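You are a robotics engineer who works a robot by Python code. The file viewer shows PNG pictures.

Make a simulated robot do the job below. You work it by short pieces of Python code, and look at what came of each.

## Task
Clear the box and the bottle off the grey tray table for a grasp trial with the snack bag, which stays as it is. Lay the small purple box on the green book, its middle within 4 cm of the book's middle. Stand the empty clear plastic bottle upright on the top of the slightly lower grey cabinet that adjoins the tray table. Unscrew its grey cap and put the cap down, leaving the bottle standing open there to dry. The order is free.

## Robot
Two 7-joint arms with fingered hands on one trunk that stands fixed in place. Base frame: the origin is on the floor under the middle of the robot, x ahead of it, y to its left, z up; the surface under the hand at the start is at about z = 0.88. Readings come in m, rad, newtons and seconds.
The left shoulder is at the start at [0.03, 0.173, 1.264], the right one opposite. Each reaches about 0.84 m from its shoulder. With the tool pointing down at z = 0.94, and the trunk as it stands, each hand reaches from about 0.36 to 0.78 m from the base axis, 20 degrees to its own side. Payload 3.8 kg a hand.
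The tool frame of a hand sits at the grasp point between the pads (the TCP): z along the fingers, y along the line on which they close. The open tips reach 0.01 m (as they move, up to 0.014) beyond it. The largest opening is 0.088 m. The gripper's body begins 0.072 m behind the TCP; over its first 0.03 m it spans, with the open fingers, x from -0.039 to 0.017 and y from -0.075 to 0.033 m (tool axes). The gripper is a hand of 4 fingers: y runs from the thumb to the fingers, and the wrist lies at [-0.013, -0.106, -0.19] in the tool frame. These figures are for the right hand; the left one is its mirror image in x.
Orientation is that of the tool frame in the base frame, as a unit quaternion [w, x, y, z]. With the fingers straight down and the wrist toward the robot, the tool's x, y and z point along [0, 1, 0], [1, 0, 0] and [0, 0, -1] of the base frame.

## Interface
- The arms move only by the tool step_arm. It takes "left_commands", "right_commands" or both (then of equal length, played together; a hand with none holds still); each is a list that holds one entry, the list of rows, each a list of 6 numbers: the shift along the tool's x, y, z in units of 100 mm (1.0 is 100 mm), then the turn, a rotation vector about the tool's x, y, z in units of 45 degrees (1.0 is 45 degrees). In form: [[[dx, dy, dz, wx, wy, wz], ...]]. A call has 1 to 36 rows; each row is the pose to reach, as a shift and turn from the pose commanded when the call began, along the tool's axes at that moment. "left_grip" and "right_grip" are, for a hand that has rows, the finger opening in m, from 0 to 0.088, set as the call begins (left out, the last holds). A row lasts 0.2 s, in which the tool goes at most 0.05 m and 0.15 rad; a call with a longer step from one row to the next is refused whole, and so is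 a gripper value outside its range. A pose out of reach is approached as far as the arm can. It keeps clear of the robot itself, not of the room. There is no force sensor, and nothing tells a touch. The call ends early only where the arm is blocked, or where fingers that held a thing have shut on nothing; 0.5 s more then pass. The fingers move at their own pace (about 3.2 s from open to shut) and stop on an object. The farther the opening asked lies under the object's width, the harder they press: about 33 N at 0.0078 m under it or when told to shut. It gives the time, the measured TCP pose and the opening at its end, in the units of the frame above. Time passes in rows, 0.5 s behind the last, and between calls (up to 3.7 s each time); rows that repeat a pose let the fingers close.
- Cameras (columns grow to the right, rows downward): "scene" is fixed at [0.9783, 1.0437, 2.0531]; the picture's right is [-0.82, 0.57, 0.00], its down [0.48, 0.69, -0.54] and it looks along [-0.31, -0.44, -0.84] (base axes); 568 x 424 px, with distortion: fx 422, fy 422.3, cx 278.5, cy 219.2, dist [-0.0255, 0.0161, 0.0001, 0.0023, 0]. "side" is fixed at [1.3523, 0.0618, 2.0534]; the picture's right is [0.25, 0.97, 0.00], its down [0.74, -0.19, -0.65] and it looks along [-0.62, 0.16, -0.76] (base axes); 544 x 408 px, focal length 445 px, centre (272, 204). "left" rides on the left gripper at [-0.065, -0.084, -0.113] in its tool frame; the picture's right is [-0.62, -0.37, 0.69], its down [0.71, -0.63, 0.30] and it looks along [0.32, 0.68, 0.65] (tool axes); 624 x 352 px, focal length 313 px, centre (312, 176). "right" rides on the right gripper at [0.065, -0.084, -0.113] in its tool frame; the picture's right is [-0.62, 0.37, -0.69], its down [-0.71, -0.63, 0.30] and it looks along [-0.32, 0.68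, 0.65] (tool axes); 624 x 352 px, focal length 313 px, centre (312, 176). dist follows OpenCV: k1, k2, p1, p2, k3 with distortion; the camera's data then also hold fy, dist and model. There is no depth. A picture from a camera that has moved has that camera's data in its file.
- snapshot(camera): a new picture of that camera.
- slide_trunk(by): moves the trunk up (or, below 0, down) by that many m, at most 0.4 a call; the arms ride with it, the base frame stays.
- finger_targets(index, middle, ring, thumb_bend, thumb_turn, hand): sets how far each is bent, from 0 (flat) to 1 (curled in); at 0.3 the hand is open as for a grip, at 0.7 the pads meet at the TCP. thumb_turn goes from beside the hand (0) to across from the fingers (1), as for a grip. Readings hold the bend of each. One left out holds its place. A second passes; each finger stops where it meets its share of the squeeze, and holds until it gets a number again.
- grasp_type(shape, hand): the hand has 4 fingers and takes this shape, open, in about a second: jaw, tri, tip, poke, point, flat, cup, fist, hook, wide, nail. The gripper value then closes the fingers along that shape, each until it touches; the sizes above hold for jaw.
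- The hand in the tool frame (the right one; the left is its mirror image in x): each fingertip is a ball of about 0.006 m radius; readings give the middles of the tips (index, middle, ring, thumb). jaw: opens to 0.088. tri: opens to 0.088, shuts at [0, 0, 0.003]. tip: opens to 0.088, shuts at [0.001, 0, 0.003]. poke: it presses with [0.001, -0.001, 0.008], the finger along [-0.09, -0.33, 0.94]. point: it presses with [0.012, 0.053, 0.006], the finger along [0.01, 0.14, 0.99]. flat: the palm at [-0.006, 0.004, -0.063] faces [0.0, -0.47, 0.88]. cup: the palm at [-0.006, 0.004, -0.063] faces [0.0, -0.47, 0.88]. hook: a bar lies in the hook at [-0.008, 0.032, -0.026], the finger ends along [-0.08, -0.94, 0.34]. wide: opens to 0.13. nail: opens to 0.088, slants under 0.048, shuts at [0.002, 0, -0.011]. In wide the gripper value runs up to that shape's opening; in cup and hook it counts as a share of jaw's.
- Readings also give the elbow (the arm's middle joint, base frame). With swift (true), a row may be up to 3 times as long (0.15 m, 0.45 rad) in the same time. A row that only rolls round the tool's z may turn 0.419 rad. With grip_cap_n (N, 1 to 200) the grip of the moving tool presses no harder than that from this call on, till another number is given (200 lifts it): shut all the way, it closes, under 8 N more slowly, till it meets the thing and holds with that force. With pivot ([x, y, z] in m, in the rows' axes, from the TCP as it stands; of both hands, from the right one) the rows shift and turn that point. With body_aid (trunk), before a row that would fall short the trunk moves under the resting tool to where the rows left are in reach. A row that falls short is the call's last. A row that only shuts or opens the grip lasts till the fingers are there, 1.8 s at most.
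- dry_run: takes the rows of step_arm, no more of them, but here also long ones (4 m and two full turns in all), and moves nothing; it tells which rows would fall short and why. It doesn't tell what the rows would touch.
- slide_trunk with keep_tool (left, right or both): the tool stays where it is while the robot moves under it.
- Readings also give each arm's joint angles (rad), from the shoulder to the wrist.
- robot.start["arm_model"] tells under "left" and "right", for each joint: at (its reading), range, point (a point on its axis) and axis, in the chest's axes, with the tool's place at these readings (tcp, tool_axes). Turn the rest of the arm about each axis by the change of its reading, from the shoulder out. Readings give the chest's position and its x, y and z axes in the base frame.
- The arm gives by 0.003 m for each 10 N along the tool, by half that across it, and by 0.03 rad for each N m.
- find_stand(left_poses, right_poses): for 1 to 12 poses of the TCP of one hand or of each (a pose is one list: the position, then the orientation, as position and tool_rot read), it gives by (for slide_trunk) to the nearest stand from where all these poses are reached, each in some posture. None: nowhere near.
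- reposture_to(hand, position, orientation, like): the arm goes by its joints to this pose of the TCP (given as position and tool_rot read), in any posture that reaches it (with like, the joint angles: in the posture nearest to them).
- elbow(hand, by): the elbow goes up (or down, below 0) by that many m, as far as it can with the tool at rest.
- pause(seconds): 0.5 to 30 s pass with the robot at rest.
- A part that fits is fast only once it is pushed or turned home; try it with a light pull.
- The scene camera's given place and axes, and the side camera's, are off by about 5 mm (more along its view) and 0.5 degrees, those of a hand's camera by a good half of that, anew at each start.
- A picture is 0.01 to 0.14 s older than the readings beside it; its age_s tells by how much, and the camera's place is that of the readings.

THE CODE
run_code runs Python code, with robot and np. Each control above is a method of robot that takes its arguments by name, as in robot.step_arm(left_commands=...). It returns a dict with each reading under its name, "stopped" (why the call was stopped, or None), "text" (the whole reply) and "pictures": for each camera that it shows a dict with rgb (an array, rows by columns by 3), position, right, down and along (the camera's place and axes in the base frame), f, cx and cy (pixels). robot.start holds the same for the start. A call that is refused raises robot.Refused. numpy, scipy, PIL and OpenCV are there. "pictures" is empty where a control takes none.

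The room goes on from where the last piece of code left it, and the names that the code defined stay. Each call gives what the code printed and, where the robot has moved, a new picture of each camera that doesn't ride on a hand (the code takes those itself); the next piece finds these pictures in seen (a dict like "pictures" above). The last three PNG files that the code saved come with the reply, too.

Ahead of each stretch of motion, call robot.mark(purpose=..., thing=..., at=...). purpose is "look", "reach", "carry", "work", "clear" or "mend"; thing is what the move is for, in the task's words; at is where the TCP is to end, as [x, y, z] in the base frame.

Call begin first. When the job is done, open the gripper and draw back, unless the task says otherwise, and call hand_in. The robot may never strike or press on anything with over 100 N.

Request:
begin()

```text
The code runs in /workdir/runs/start0.
time: 0.0
left_position: [0.1467, 0.5255, 1.1958]
left_tool_rot: [0.0, 0.707, 0.707, 0.0]
left_opening: 0.0876
left_shape: jaw
left_bend: [0.3, 0.3, 0.3, 0.3, 0.97]
left_fingertips: [[-0.0054, 0.049, 0.0021], [0.0086, 0.0496, 0.0032], [0.0224, 0.0493, 0.0002], [0.0001, -0.0503, 0.0012]]
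left_joint angles: [1.333, -0.072, -0.19, 2.04, 0.782, 0.96, -2.04]
left_elbow: [0.0257, 0.2956, 1.5648]
right_position: [0.5068, 0.0993, 1.2318]
right_tool_rot: [0.0, 0.707, 0.707, 0.0]
right_opening: 0.0875
right_shape: jaw
right_bend: [0.3, 0.3, 0.3, 0.3, 0.97]
right_fingertips: [[0.0055, 0.0488, 0.0024], [-0.0096, 0.0496, 0.0032], [-0.0236, 0.05, -0.0007], [0.0002, -0.0496, 0.0009]]
right_joint angles: [-0.744, 0.679, -0.094, 1.618, -0.949, 0.731, 1.258]
right_elbow: [0.2032, -0.108, 1.5296]
trunk travel left (down, up): [-0.271, 0.319]
chest position: [0.0007, 0.0019, 1.2622]
chest axes: [[1.0, -0.0002, -0.0002], [0.0002, 1.0, -0.0002], [0.0002, 0.0002, 1.0]]
at 0 s; pictures: scene, side
```

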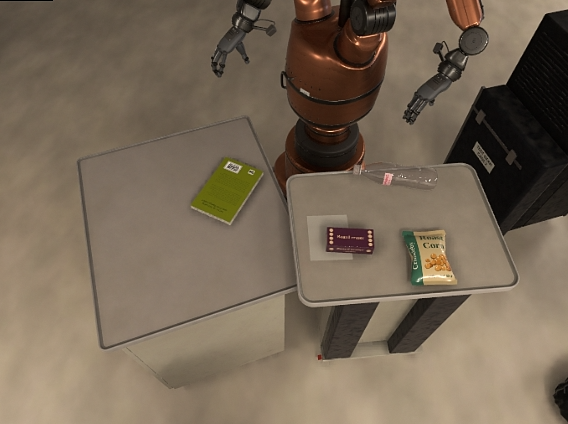

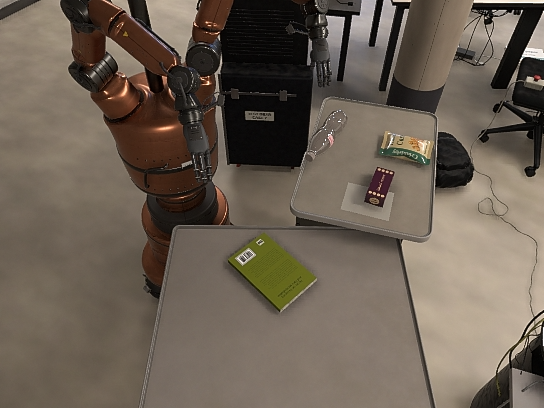

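```python
import numpy as np, cv2
from PIL import Image
S=robot.start
print(S.keys())
for k,v in S.items():
    if k not in('pictures','text'): print(k,v)
for k,p in S['pictures'].items():
    print(k,{a:b for a,b in p.items() if a!='rgb'})
def crop(p,x0,y0,x1,y1,s,name,grid=True):
    im=p['rgb'] if isinstance(p,dict) else p
    c=cv2.resize(np.ascontiguousarray(im[y0:y1,x0:x1]),None,fx=s,fy=s,interpolation=cv2.INTER_CUBIC)
    if grid:
        st=10 if (x1-x0)<200 else 20
        for x in range((x0//st+1)*st,x1,st):
            X=int((x-x0+.5)*s); cv2.line(c,(X,0),(X,6),(255,255,0),1); cv2.putText(c,str(x),(X-10,16),0,0.33,(255,255,0),1)
        for y in range((y0//st+1)*st,y1,st):
            Y=int((y-y0+.5)*s); cv2.line(c,(0,Y),(6,Y),(255,255,0),1); cv2.putText(c,str(y),(8,Y+4),0,0.33,(255,255,0),1)
    Image.fromarray(c).save(name); return c
P0=S['pictures']
crop(P0['scene'],280,140,530,320,4,'a.png'); crop(P0['side'],280,90,450,250,6,'b.png')
```

```text
dict_keys(['stopped', 'text', 'time', 'left_position', 'left_tool_rot', 'left_opening', 'left_shape', 'left_bend', 'left_fingertips', 'left_joint angles', 'left_elbow', 'right_position', 'right_tool_rot', 'right_opening', 'right_shape', 'right_bend', 'right_fingertips', 'right_joint angles', 'right_elbow', 'trunk travel left (down, up)', 'chest position', 'chest axes', 'pictures', 'arm_model'])
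stopped None
time 0.0
left_position [0.1467, 0.5255, 1.1958]
left_tool_rot [0.0, 0.707, 0.707, 0.0]
left_opening 0.0876
left_shape jaw
left_bend [0.3, 0.3, 0.3, 0.3, 0.97]
left_fingertips [[-0.0054, 0.049, 0.0021], [0.0086, 0.0496, 0.0032], [0.0224, 0.0493, 0.0002], [0.0001, -0.0503, 0.0012]]
left_joint angles [1.333, -0.072, -0.19, 2.04, 0.782, 0.96, -2.04]
left_elbow [0.0257, 0.2956, 1.5648]
right_position [0.5068, 0.0993, 1.2318]
right_tool_rot [0.0, 0.707, 0.707, 0.0]
right_opening 0.0875
right_shape jaw
right_bend [0.3, 0.3, 0.3, 0.3, 0.97]
right_fingertips [[0.0055, 0.0488, 0.0024], [-0.0096, 0.0496, 0.0032], [-0.0236, 0.05, -0.0007], [0.0002, -0.0496, 0.0009]]
right_joint angles [-0.744, 0.679, -0.094, 1.618, -0.949, 0.731, 1.258]
right_elbow [0.2032, -0.108, 1.5296]
trunk travel left (down, up) [-0.271, 0.319]
chest position [0.0007, 0.0019, 1.2622]
chest axes [[1.0, -0.0002, -0.0002], [0.0002, 1.0, -0.0002], [0.0002, 0.0002, 1.0]]
arm_model {'left': {'at': [1.33273, -0.07173, -0.19059, 2.04081, 0.78278, 0.95993, -2.03959], 'range': [[-2.25147, 2.25147], [-1.46608, 2.05949], [-2.56563, 2.56563], [0.03491, 2.56563], [-2.86234, 2.86234], [-2.00713, 2.00713], [-3.00197, 3.00197]], 'point': [[0.0298, 0.119, -0.1483], [0.0298, 0.1732, 0.0003], [0.0281, 0.2, 0.0932], [0.0259, 0.2964, 0.3003], [0.0309, 0.3902, 0.2615], [0.0409, 0.5381, 0.1237], [0.0831, 0.5381, 0.0678]], 'axis': [[-0.0002, 0.3428, 0.9394], [-0.9718, 0.2216, -0.081], [0.0171, -0.2764, -0.9609], [-0.9988, 0.0404, -0.0294], [-0.0496, -0.7309, 0.6807], [-0.7124, -0.4518, -0.537], [-0.6019, -0.0001, 0.7986]], 'slides': [False, False, False, False, False, False, False], 'tcp': [0.1469, 0.5255, -0.0661], 'tool_axes': [[0.0, 1.0, 0.0001], [1.0, 0.0, 0.0001], [0.0001, 0.0001, -1.0]]}, 'right': {'at': [-0.74351,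 0.67823, -0.09425, 1.61722, -0.95016, 0.73112, 1.25821], 'range': [[-2.25147, 2.25147], [-1.46608, 2.05949], [-2.56563, 2.56563], [0.03491, 2.56563], [-2.86234, 2.86234], [-2.00713, 2.00713], [-3.00197, 3.00197]], 'point': [[0.0298, -0.1194, -0.1483], [0.0298, -0.1736, 0.0002], [0.0744, -0.1609, 0.0851], [0.2011, -0.1084, 0.2678], [0.2769, -0.0421, 0.2533], [0.4008, 0.0864, 0.1581], [0.4429, 0.0864, 0.1022]], 'axis': [[0.0002, 0.343, -0.9393], [-0.6769, 0.6914, 0.2524], [0.4617, 0.1318, 0.8772], [-0.6199, 0.7552, 0.2128], [0.6123, 0.6352, -0.4707], [-0.7597, 0.3078, -0.5729], [0.6021, -0.0001, -0.7985]], 'slides': [False, False, False, False, False, False, False], 'tcp': [0.5068, 0.099, -0.0317], 'tool_axes': [[0.0003, 1.0, 0.0001], [1.0, -0.0003, 0.0003], [0.0003, 0.0001, -1.0]]}}
scene {'position': array([0.9783, 1.0437, 2.0531]), 'right': array([-0.8214,  0.5704,  0.    ]), 'down': array([ 0.4805,  0.6919, -0.5388]), 'along': array([-0.3073, -0.4426, -0.8424]), 'f': 422.0, 'cx': 278.5, 'cy': 219.2, 'fy': 422.3, 'dist': array([-0.0255,  0.0161,  0.0001,  0.0023,  0.    ]), 'model': 'radial', 'age_s': 0.05}
right {'position': array([0.4218, 0.1649, 1.3437]), 'right': array([ 0.3687, -0.6201,  0.6925]), 'down': array([-0.6318, -0.7136, -0.3027]), 'along': array([ 0.6819, -0.3259, -0.6548]), 'f': 313.3, 'cx': 312.0, 'cy': 176.0, 'age_s': 0.022}
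left {'position': array([0.0634, 0.462 , 1.3107]), 'right': array([-0.3695, -0.6203, -0.6919]), 'down': array([-0.6299,  0.7146, -0.3042]), 'along': array([ 0.6832,  0.3234, -0.6548]), 'f': 313.3, 'cx': 312.0, 'cy': 176.0, 'age_s': 0.048}
side {'position': array([1.3523, 0.0618, 2.0534]), 'right': array([0.2518, 0.9678, 0.    ]), 'down': array([ 0.7392, -0.1923, -0.6454]), 'along': array([-0.6246,  0.1625, -0.7638]), 'f': 445.2, 'cx': 272.0, 'cy': 204.0, 'age_s': 0.022}
at 0 s; pictures: a.png, b.png
```

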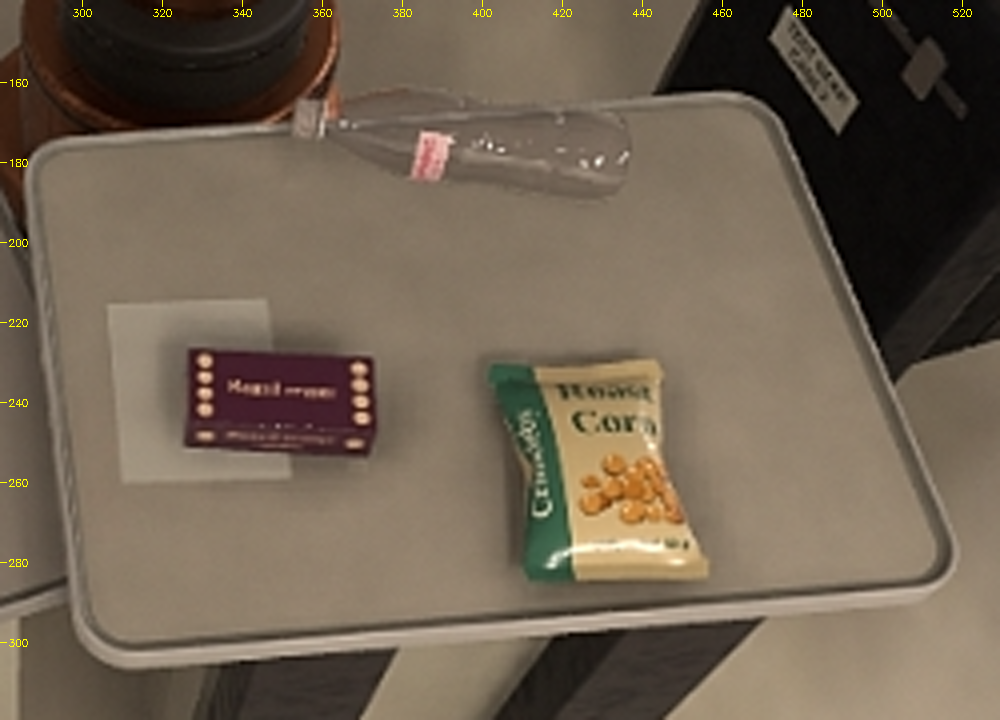

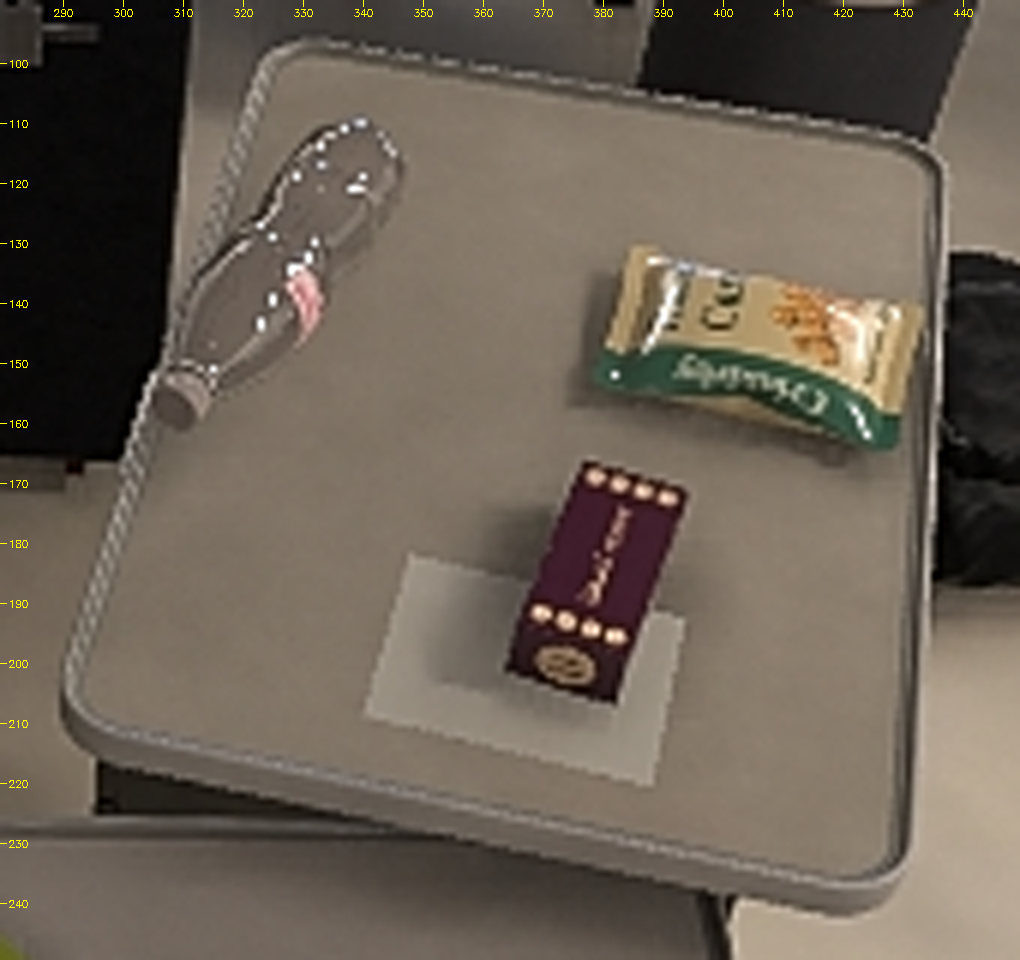

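```python
crop(P0['left'],0,0,624,352,2,'a.png'); crop(P0['right'],0,0,624,352,2,'b.png')
a=crop(P0['scene'],170,140,290,240,6,'c.png'); b=crop(P0['side'],215,220,335,320,6,'c.png'); Image.fromarray(np.hstack([a,b])).save('c.png')
```

```text
at 0 s; pictures: a.png, b.png, c.png
```

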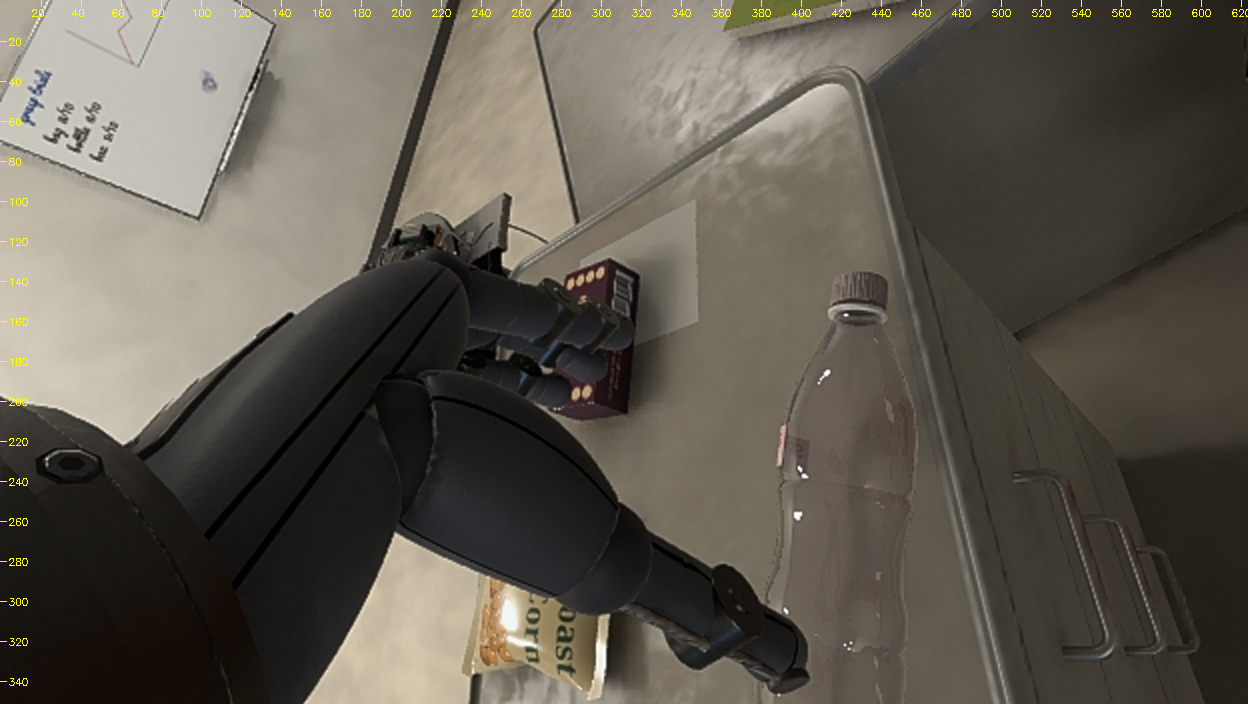

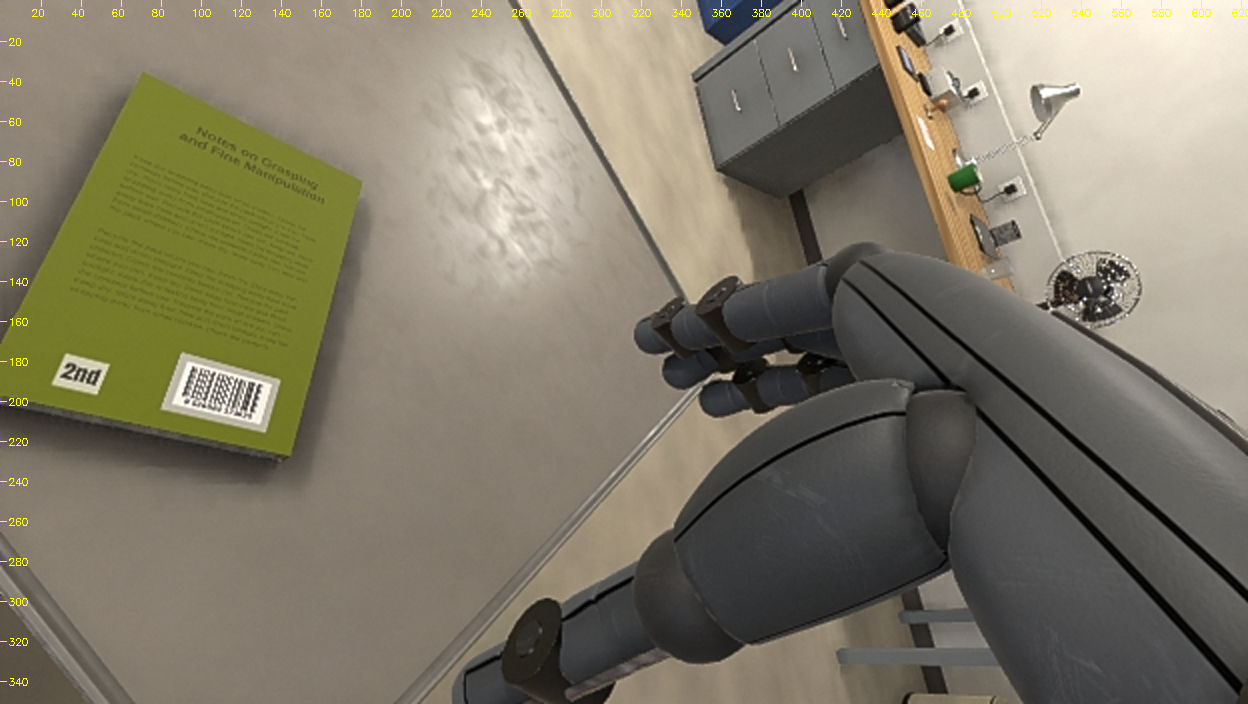

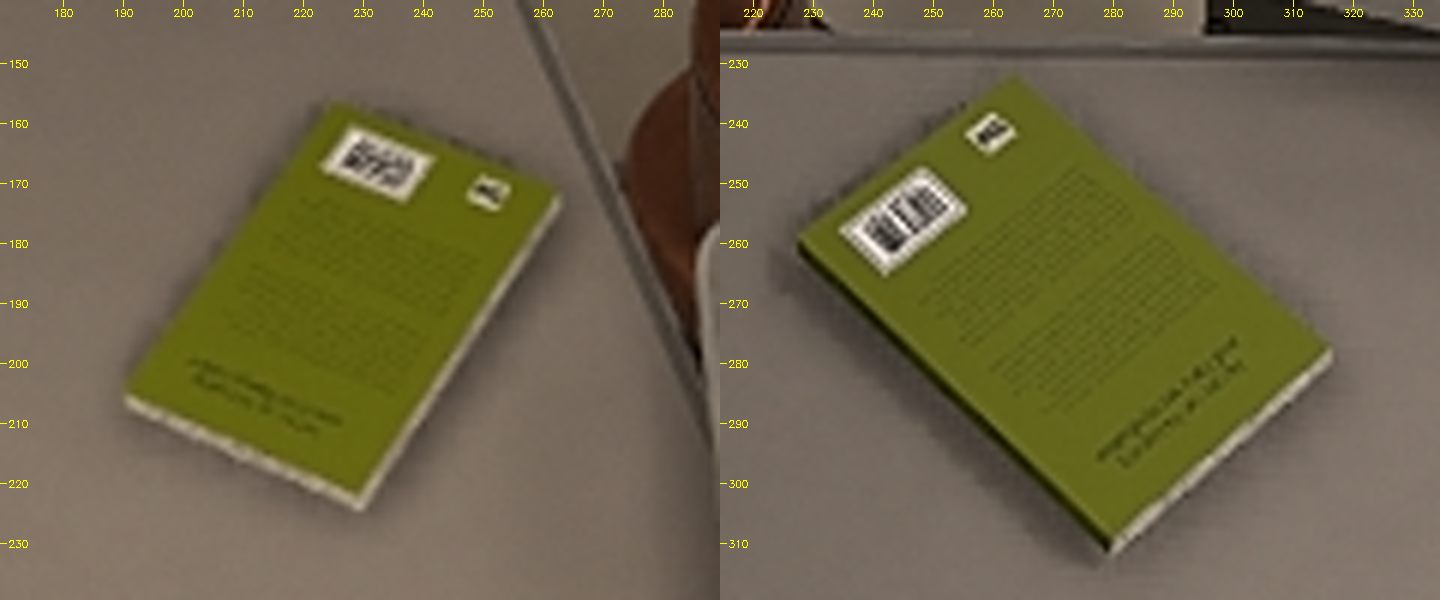

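```python
from scipy.spatial.transform import Rotation as Rot, Slerp
from scipy.optimize import least_squares
np.set_printoptions(precision=4,suppress=True,linewidth=150)
def camR(p): return np.array([p['right'],p['down'],p['along']],float)
def Kof(p): return np.array([[p['f'],0,p['cx']],[0,p.get('fy',p['f']),p['cy']],[0,0,1.]])
def ray(p,uv):
    d=np.array(p['dist'],float) if 'dist' in p else np.zeros(5)
    n=cv2.undistortPoints(np.array([[uv]],float),Kof(p),d)[0,0]
    r=camR(p).T@np.array([n[0],n[1],1]); return np.array(p['position'],float),r/np.linalg.norm(r)
def proj(p,X):
    X=np.atleast_2d(np.array(X,float)); c=(X-p['position'])@camR(p).T
    d=np.array(p['dist'],float) if 'dist' in p else np.zeros(5)
    uv=cv2.projectPoints(c,np.zeros(3),np.zeros(3),Kof(p),d)[0][:,0]
    return uv if len(uv)>1 else uv[0]
def onz(p,uv,z):
    o,r=ray(p,uv); return o+r*(z-o[2])/r[2]
def tri(*obs):
    A=np.zeros((3,3));b=np.zeros(3)
    for p,uv in obs:
        o,r=ray(p,uv);M=np.eye(3)-np.outer(r,r);A+=M;b+=M@o
    X=np.linalg.solve(A,b)
    return X,[np.round(proj(p,X)-uv,1) for p,uv in obs]
sc,sd,L0,R0=P0['scene'],P0['side'],P0['left'],P0['right']
def c2(x0,y0,s): return lambda X,Y:(x0+X/s-.5,y0+Y/s-.5)
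A=c2(170,140,6);B=lambda X,Y:c2(215,220,6)(X-720,Y);H=c2(0,0,2)
print('book')
print(tri((sc,A(328,100)),(sd,B(797,240)),(R0,H(291,456))))
print(tri((sc,A(558,192)),(sd,B(1014,73))))
print(tri((sc,A(360,499)),(sd,B(1331,348)),(R0,H(143,71))))
print(tri((sc,A(124,394)),(sd,B(1112,541)),(R0,H(362,182))))
print('2nd',tri((sc,A(489,191)),(sd,B(990,133)),(R0,H(81,374))))
A=c2(280,140,4);B=c2(280,90,6)
print('box top')
print(tri((sc,A(190,348)),(sd,B(526,612)),(L0,H(610,259))))
print(tri((sc,A(375,357)),(sd,B(584,461))))
print(tri((sc,A(378,430)),(sd,B(688,487))))
print(tri((sc,A(189,421)),(sd,B(632,642)),(L0,H(566,273))))
print('box bottom',tri((sc,A(185,445)),(sd,B(616,704))), tri((sd,B(505,670)),(L0,H(640,275))))
print('paper')
print(tri((sc,A(107,305)),(sd,B(364,715)),(L0,H(696,199))))
print(tri((sc,A(267,298)),(sd,B(410,552)),(L0,H(698,321))))
print(tri((sc,A(291,478)),(sd,B(686,619))))
print(tri((sc,A(122,483)),(sd,B(653,786))))
print('cap',tri((sc,A(309,118)),(sd,B(182,400)),(L0,H(860,289))))
print('bottom',tri((sc,A(630,155)),(sd,B(368,150))))
print('label',tri((sc,A(431,156)),(sd,B(305,305)),(L0,H(790,447))))
```

```text
book
(array([0.5782, 0.1168, 0.9028]), [array([-1.7,  3. ]), array([-1.3, -3.6]), array([0.9, 1. ])])
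(array([0.5013, 0.2494, 0.8986]), [array([-1.6,  2.7]), array([-1.6, -3. ])])
(array([0.7074, 0.3628, 0.9005]), [array([-2.6,  2.7]), array([-1.3, -3.5]), array([-0.7,  1.3])])
(array([0.7797, 0.2299, 0.8997]), [array([-2.6,  2.8]), array([-1.3, -4. ]), array([-0.2,  1.3])])
2nd (array([0.5385, 0.229 , 0.9038]), [array([-2.3,  3. ]), array([-1.1, -3.6]), array([-0.3,  1.8])])
box top
(array([0.496 , 0.5923, 0.9872]), [array([-1.5,  3. ]), array([-2.8, -2. ]), array([-2.1,  0.9])])
(array([0.3901, 0.6754, 0.984 ]), [array([-2.1,  3.5]), array([-1.7, -3.1])])
(array([0.4281, 0.7224, 0.9857]), [array([-1.8,  3. ]), array([-1.5, -2.6])])
(array([0.5336, 0.638 , 0.988 ]), [array([-1.7,  2.1]), array([-2.5, -1.4]), array([-2.2,  1.6])])
box bottom (array([0.5347, 0.639 , 0.9462]), [array([-2.1,  3.4]), array([-1.9, -3.1])]) (array([0.5057, 0.5925, 0.9392]), [array([-0.4,  0.2]), array([-0.7,  0.4])])
paper
(array([0.5065, 0.5054, 0.9439]), [array([-1.9,  3. ]), array([-1.6, -3. ]), array([0. , 0.2])])
(array([0.4019, 0.5717, 0.9471]), [array([-2.3,  2.8]), array([-1.5, -2.8]), array([-0.2,  1. ])])
(array([0.486 , 0.7035, 0.9435]), [array([-1.9,  3.2]), array([-1.7, -2.8])])
(array([0.5905, 0.6362, 0.9433]), [array([-2.1,  3.3]), array([-2., -3.])])
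cap (array([0.285 , 0.4713, 0.9851]), [array([-3.2,  2.7]), array([-1.2, -3.4]), array([-0.2,  3.2])])
bottom (array([0.1017, 0.6521, 0.9894]), [array([-2.1,  3.5]), array([-1.3, -3. ])])
label (array([0.2372, 0.5614, 0.9949]), [array([-3.1,  2.8]), array([-1.4, -2.9]), array([-1.3,  3.5])])
at 0 s; pictures: none, as the robot has not moved
```

```python
def Rq(q): return Rot.from_quat([q[1],q[2],q[3],q[0]]).as_matrix()
def qR(R): q=Rot.from_matrix(R).as_quat(); return [float(q[3]),float(q[0]),float(q[1]),float(q[2])]
def pose(r,h): return np.array(r[h+'_position']),Rq(r[h+'_tool_rot'])
def tips(r,h):
    p,R=pose(r,h); return p+np.array(r[h+'_fingertips'])@R.T
def view(p,x0,y0,x1,y1,s,pts=(),balls=(),lines=(),name=None,gain=1.0):
    q=dict(p); q['rgb']=np.clip(p['rgb'].astype(float)*gain,0,255).astype(np.uint8)
    c=crop(q,x0,y0,x1,y1,s,'/tmp/t.bmp')
    T=lambda uv:(int(round((uv[0]-x0+.5)*s)),int(round((uv[1]-y0+.5)*s)))
    for X in pts: cv2.circle(c,T(proj(p,X)),1,(255,0,0),-1)
    for X,r in balls: cv2.circle(c,T(proj(p,X)),int(r*p['f']*s/((X-p['position'])@p['along'])),(0,255,0),1)
    for l in lines:
        u=[T(v) for v in proj(p,l)]
        for a,b in zip(u[:-1],u[1:]): cv2.line(c,a,b,(0,255,255),1)
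    if name: Image.fromarray(c).save(name)
    return c
bl=[(t,.006) for h in('left','right') for t in tips(S,h)]
a=view(sc,195,40,245,90,8,balls=bl,gain=1.6);b=view(sc,390,85,440,135,8,balls=bl,gain=1.6)
c=view(sd,178,145,228,195,8,balls=bl,gain=1.6);d=view(sd,298,50,348,100,8,balls=bl,gain=1.6)
Image.fromarray(np.vstack([np.hstack([a,b]),np.hstack([c,d])])).save('a.png')
a=view(L0,250,120,420,352,4,balls=bl[:4],gain=1.8);b=view(R0,210,120,380,352,4,balls=bl[4:])
Image.fromarray(np.hstack([a,b])).save('b.png')
view(L0,360,120,480,352,5,name='c.png',gain=1.7);
```

```text
at 0 s; pictures: a.png, b.png, c.png
```

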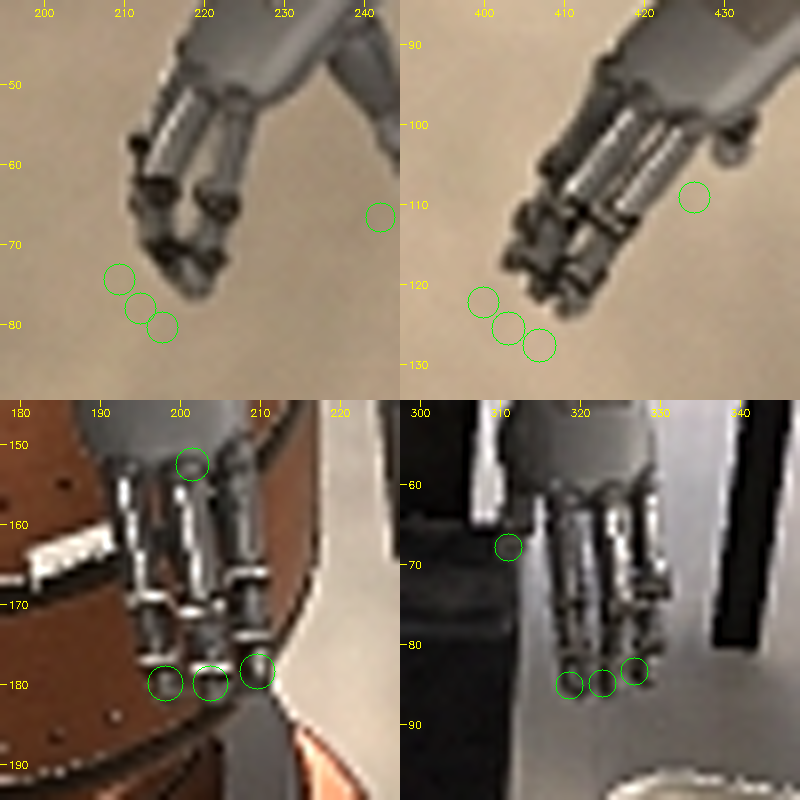

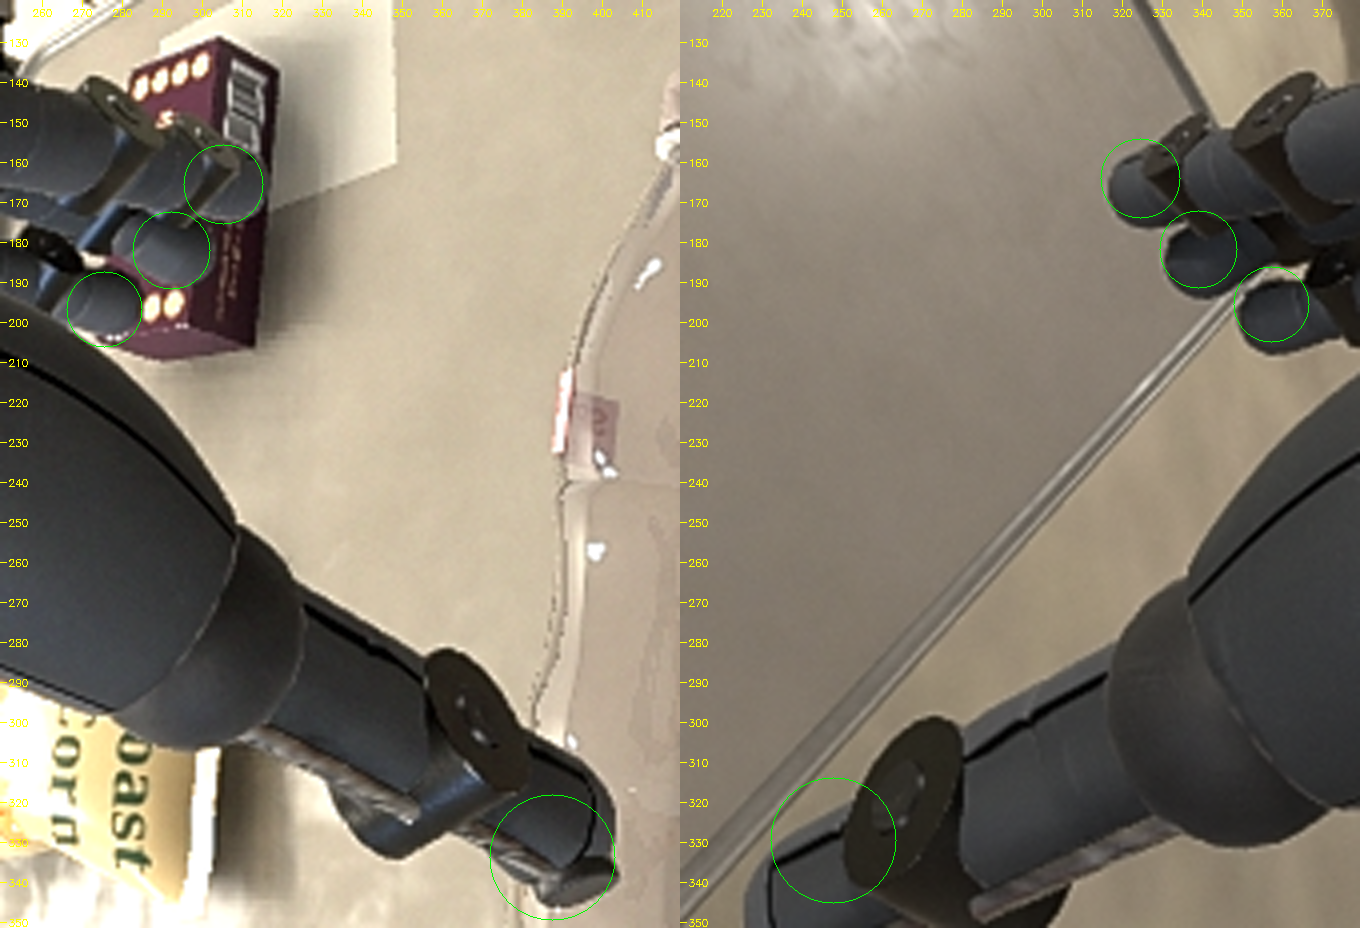

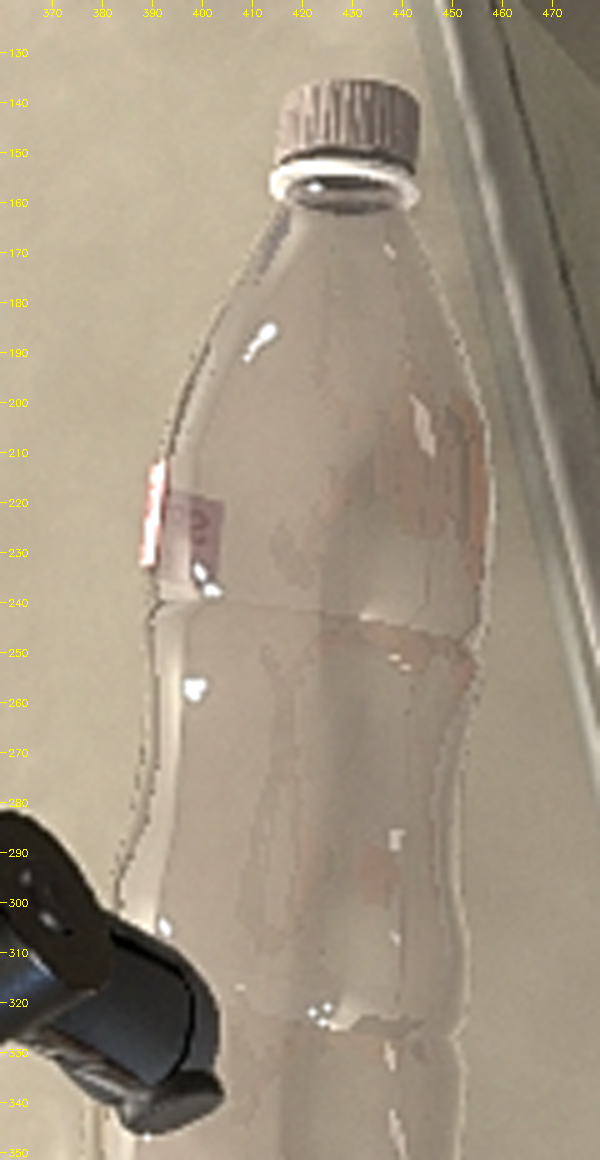

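```python
CAL={k:np.zeros(6) for k in('scene','side','left','right')}
def cal(p,name,d=None):
    d=CAL[name] if d is None else d
    q=dict(p); R=camR(p); u,_,v=np.linalg.svd(R);R=u@v
    q['position']=np.array(p['position'])+R.T@d[:3]
    R2=Rot.from_rotvec(d[3:]).as_matrix()@R
    q['right'],q['down'],q['along']=R2; return q
OBS=[] # (known or None, [(name,pic,uv,sigma)])
def add(*o,known=None,s=.6): OBS.append((known,[(n,p,np.array(uv,float),s) for n,p,uv in o]))
a_=lambda uv:('scene',sc,uv); b_=lambda uv:('side',sd,uv); l_=lambda uv:('left',L0,uv); r_=lambda uv:('right',R0,uv)
A=c2(170,140,6);B=lambda X,Y:c2(215,220,6)(X-720,Y)
add(a_(A(328,100)),b_(B(797,240)),r_(H(291,456)))
add(a_(A(558,192)),b_(B(1014,73)))
add(a_(A(360,499)),b_(B(1331,348)),r_(H(143,71)),l_(H(723,31)))
add(a_(A(124,394)),b_(B(1112,541)),r_(H(362,182)))
add(a_(A(489,191)),b_(B(990,133)),r_(H(81,374)),s=.4)
add(a_(A(378,165)),b_(B(903,221)),r_(H(222,391)),s=.5)
A=c2(280,140,4);B=c2(280,90,6)
add(a_(A(190,348)),b_(B(526,612)),l_(H(610,259)))
add(a_(A(375,357)),b_(B(584,461)))
add(a_(A(378,430)),b_(B(688,487)))
add(a_(A(189,421)),b_(B(632,642)),l_(H(566,273)))
add(a_(A(107,305)),b_(B(364,715)),l_(H(696,199)))
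add(a_(A(267,298)),b_(B(410,552)),l_(H(698,321)))
add(a_(A(291,478)),b_(B(686,619)))
add(a_(A(122,483)),b_(B(653,786)))
add(a_(A(309,118)),b_(B(182,400)),l_(H(860,289)),s=1)
add(a_(A(205,360)),b_(B(541,612)),l_((250+201/4-.5,120+65/4-.5)),s=.4)
add(a_(A(205,409)),b_(B(615,636)),l_((250+140/4-.5,120+86/4-.5)),s=.4)
add(a_(A(359,368)),b_(B(595,476)),l_((250+174/4-.5,120+303/4-.5)),s=.4)
add(a_(A(362,418)),b_(B(668,497)),s=.4)
tl,tr=tips(S,'left'),tips(S,'right')
add(a_((219,74.8)),b_((210,178)),r_((326,166.5)),known=tr[0],s=1)
add(b_((204.3,179.7)),r_((340,184.5)),known=tr[1],s=1)
add(b_((198.2,179.7)),r_((358.5,198.3)),known=tr[2],s=1)
add(r_((242,341)),known=tr[3],s=3)
add(b_((319.5,84.5)),l_((307,166)),known=tl[0],s=1)
add(b_((323.8,84.3)),l_((293.3,180.8)),known=tl[1],s=1)
add(a_((410.9,122.4)),b_((327.8,83)),l_((276.3,195.5)),known=tl[2],s=1)
add(a_((430.8,103.2)),b_((311.5,67.3)),known=tl[3],s=.7)
add(l_((388,330)),known=tl[3],s=3)
def bundle():
    names=list(CAL); free=[i for i,o in enumerate(OBS) if o[0] is None]
    X0=[tri(*[(cal(p,n),uv) for n,p,uv,s in OBS[i][1]])[0] for i in free]
    def f(x):
        d={n:x[6*i:6*i+6] for i,n in enumerate(names)}; X=x[24:].reshape(-1,3); r=[]
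        for n in names:
            k=1 if n in('scene','side') else .6
            r+=list(d[n]/(k*np.array([.005,.005,.008,.009,.009,.009])))
        for i,(kn,ob) in enumerate(OBS):
            P=kn if kn is not None else X[free.index(i)]
            for n,p,uv,s in ob: r+=list((proj(cal(p,n,d[n]),P)-uv)/s)
        return np.array(r)
    s=least_squares(f,np.r_[np.concatenate([CAL[n] for n in names]),np.ravel(X0)],loss='soft_l1',x_scale=.005)
    for i,n in enumerate(names): CAL[n]=s.x[6*i:6*i+6]; print(n,CAL[n])
    print('rms',np.sqrt(np.mean(s.fun**2)),np.abs(s.fun).max()); return s.x[24:].reshape(-1,3)
X=bundle();print(X)
```

```text
scene [-0.0029  0.0011 -0.0008  0.0117  0.0074 -0.0007]
side [ 0.0001  0.0002  0.0063 -0.0002  0.0013  0.0014]
left [-0.0006  0.0005 -0.0022 -0.     -0.0001 -0.0013]
right [-0.0002 -0.001   0.0061 -0.0021 -0.0009  0.0047]
rms 0.5438503476331417 3.5595588657268706
[[0.5854 0.1164 0.8945]
 [0.5117 0.2509 0.895 ]
 [0.7151 0.364  0.8939]
 [0.7878 0.2307 0.8938]
 [0.5458 0.2291 0.8958]
 [0.5883 0.1747 0.8949]
 [0.5032 0.5921 0.9804]
 [0.3971 0.6752 0.9778]
 [0.4351 0.7222 0.9795]
 [0.5424 0.6383 0.9812]
 [0.5143 0.506  0.938 ]
 [0.409  0.5728 0.9404]
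 [0.4932 0.7036 0.9378]
 [0.5981 0.6366 0.9387]
 [0.2928 0.4694 0.9767]
 [0.5014 0.6062 0.98  ]
 [0.5274 0.6383 0.9805]
 [0.4131 0.6754 0.9797]
 [0.4384 0.7084 0.9792]]
at 0 s; pictures: none, as the robot has not moved
```

```python
csc,csd,cL,cR=cal(sc,'scene'),cal(sd,'side'),cal(L0,'left'),cal(R0,'right')
C=c2(360,120,5)
# silhouette pairs in the left camera
pairs=[((282,100),(420,103)),((277,150),(418,155)),((270,183),(420,190)),((290,212),(402,217)),((235,290),(445,298)),((190,375),(480,388)),((166,460),(494,478)),((152,560),(490,585)),((153,600),(478,640)),((148,700),(466,730)),((141,790),(460,820)),((116,885),(467,920))]
def axis_from(p,u1,u2,z):
    o,r1=ray(p,u1);_,r2=ray(p,u2);m=r1+r2;m/=np.linalg.norm(m);t=(z-o[2])/m[2]
    return o+m*t,t*np.sin(np.arccos(r1@r2)/2)
for u1,u2 in pairs: print(axis_from(cL,C(*u1),C(*u2),.975))
A=c2(280,140,4);B=c2(280,90,6)
print('bottom',tri((csc,A(630,155)),(csd,B(368,150))))
print('cap top',onz(csd,B(175,410),.975),onz(csc,A(295,117),.975))
print('cabinet corners')
for uv in[(78,159),(247,117),(101,349)]: print(onz(csc,uv,.885))
for uv in[(174,227),(400,238),(141,407),(430,407)]: print(onz(csd,uv,.885))
print(tri((csc,(247,117)),(csd,(174,227))))
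print('tray')
for uv in[A(35,150),A(760,100),A(950,575),A(95,645)]: print(onz(csc,uv,.95))
print(tri((csc,A(37,155)),(csd,B(75,722)),(cL,H(843,68))))
a=view(csc,345,150,445,200,10,gain=1.5);b=view(csd,295,100,355,170,10,gain=1.5)
Image.fromarray(a).save('a.png');Image.fromarray(b).save('b.png')
```

```text
(array([0.2986, 0.4653, 0.975 ]), np.float64(0.01584268263321762))
(array([0.2889, 0.4746, 0.975 ]), np.float64(0.016050036183380044))
(array([0.2826, 0.4808, 0.975 ]), np.float64(0.016983032600059404))
(array([0.2767, 0.4853, 0.975 ]), np.float64(0.012590073003933467))
(array([0.2627, 0.4995, 0.975 ]), np.float64(0.023266237488190282))
(array([0.2475, 0.5145, 0.975 ]), np.float64(0.03162030465405014))
(array([0.2326, 0.5289, 0.975 ]), np.float64(0.035220891272679626))
(array([0.2159, 0.5458, 0.975 ]), np.float64(0.03574639012724871))
(array([0.2085, 0.5535, 0.975 ]), np.float64(0.03422777373711647))
(array([0.1938, 0.5682, 0.975 ]), np.float64(0.03299188137235786))
(array([0.18  , 0.5815, 0.975 ]), np.float64(0.03265221034444472))
(array([0.166, 0.596, 0.975]), np.float64(0.035454423701493105))
bottom (array([0.1091, 0.6512, 0.9813]), [array([-0.2,  0.4]), array([-0.2, -0.3])])
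cap top [0.2992 0.4647 0.975 ] [0.297  0.4655 0.975 ]
cabinet corners
[ 1.026  -0.1879  0.885 ]
[ 0.4111 -0.0119  0.885 ]
[1.2174 0.5064 0.885 ]
[ 0.4116 -0.0272  0.885 ]
[0.6377 0.6712 0.885 ]
[ 0.9511 -0.1688  0.885 ]
[1.1295 0.5223 0.885 ]
(array([ 0.4014, -0.0277,  0.8693]), [array([ 0.2, -0.5]), array([0.3, 0.5])])
tray
[0.4782 0.3568 0.95  ]
[-0.0498  0.6601  0.95  ]
[0.1674 1.0303 0.95  ]
[0.6913 0.7291 0.95  ]
(array([0.4767, 0.3545, 0.9376]), [array([-0.6,  0.4]), array([-0.1, -0.7]), array([0.4, 0.3])])
at 0 s; pictures: a.png, b.png
```

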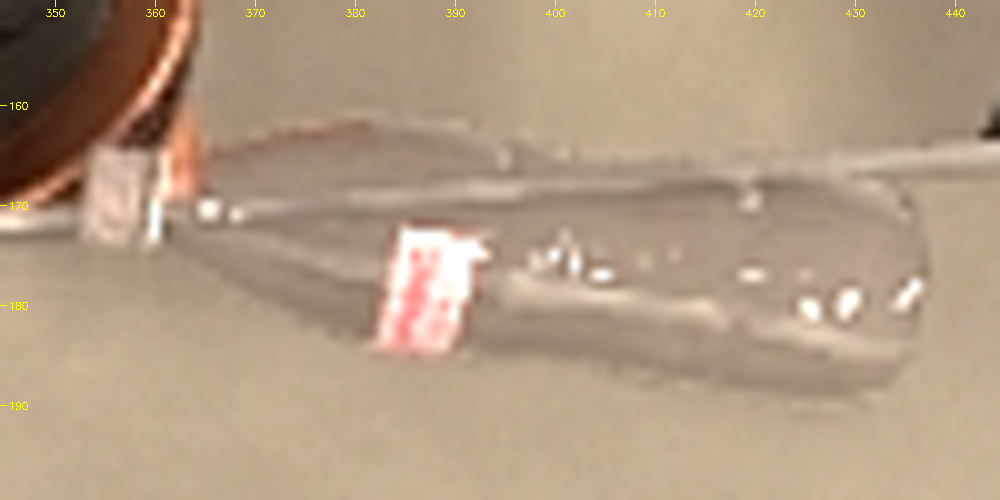

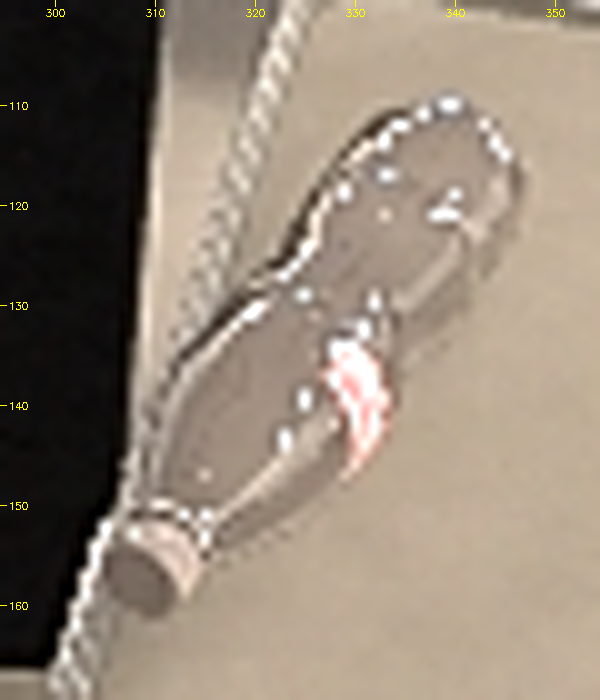

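```python
capT=np.array([.300,.4638,.975]); ub=np.array([.712,-.702,0]);ub/=np.linalg.norm(ub)
PROF=[(0,.016),(.018,.016),(.024,.017),(.031,.0126),(.052,.0233),(.073,.0316),(.094,.0352),(.117,.0357),(.149,.032),(.168,.032),(.188,.0355),(.245,.036),(.262,.031),(.27,.022)]
def sil(p,top,u,prof=PROF):
    n=np.cross(u,top-u*.13-p['position']);n/=np.linalg.norm(n);m=np.cross(u,n)
    L=[np.array([top-u*s+k*n*r for s,r in prof]) for k in(1,-1)]
    th=np.linspace(0,2*np.pi,30)
    for s,r in(prof[0],prof[-1],prof[-2]): L.append(top-u*s+r*(np.outer(np.cos(th),n)+np.outer(np.sin(th),m)))
    return L
a=view(csc,345,150,445,200,10,gain=1.5,lines=sil(csc,capT,ub),name='a.png');b=view(csd,295,100,355,170,10,gain=1.5,lines=sil(csd,capT,ub),name='b.png')
bk=X[:4]; ls=[np.vstack([bk,bk[:1]])*[1,1,0]+[0,0,.88]]
a=view(csc,185,190,245,230,10,lines=ls);b=view(csd,262,275,322,315,10,lines=ls);c=view(cR,40,200,160,240,10,lines=ls,gain=1.5)
Image.fromarray(np.vstack([np.hstack([a,b]),c])).save('c.png')
AM=S['arm_model']
def fk(h,q,chest=None,full=False):
    m=AM[h]; R=np.eye(3);t=np.zeros(3);pts=[];axs=[]
    for i in range(7):
        a=np.array(m['axis'][i]);a=a/np.linalg.norm(a);p=np.array(m['point'][i])
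        pts.append(R@p+t);axs.append(R@a)
        Ri=Rot.from_rotvec(a*(q[i]-m['at'][i])).as_matrix()
        t=R@(p-Ri@p)+t;R=R@Ri
    c=np.array([0.0,0.0,1.262]) if chest is None else np.array(chest)
    P=R@np.array(m['tcp'])+t+c;Rt=R@np.array(m['tool_axes']).T
    return (P,Rt,np.array(pts)+c,np.array(axs)) if full else (P,Rt)
def ik(h,P,R,q0,chest=None,it=80,center=.0):
    rg=np.array(AM[h]['range']);q=np.array(q0,float);mid=rg.mean(1);hw=(rg[:,1]-rg[:,0])/2
    for k in range(it):
        p,r,pts,axs=fk(h,q,chest,True)
        e=np.r_[P-p,.3*Rot.from_matrix(R@r.T).as_rotvec()]
        J=np.vstack([np.cross(axs,p-pts).T,.3*axs.T])
        Ji=J.T@np.linalg.inv(J@J.T+1e-4*np.eye(6))
        dq=Ji@e
        if center and k<it-10: dq+=(np.eye(7)-Ji@J)@(-center*((q-mid)/hw)**5)
        q=np.clip(q+dq*min(1,.3/max(1e-9,np.abs(dq).max())),rg[:,0]+.03,rg[:,1]-.03)
        if not center and np.linalg.norm(e)<1e-4:break
    return q,np.linalg.norm(e),np.min(np.minimum(q-rg[:,0],rg[:,1]-q))
for h in('left','right'): print(fk(h,S[h+'_joint angles']))
import inspect
print([m for m in dir(robot) if not m.startswith('_')])
```

```text
(array([0.1469, 0.5257, 1.1961]), array([[ 0.0012,  1.    , -0.0003],
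       [ 1.    , -0.0012,  0.0014],
       [ 0.0014, -0.0003, -1.    ]]))
(array([0.5062, 0.0994, 1.2297]), array([[-0.0004,  1.    , -0.0014],
       [ 1.    ,  0.0004, -0.0001],
       [-0.0001, -0.0014, -1.    ]]))
['Refused', 'start']
at 0 s; pictures: a.png, b.png, c.png
```

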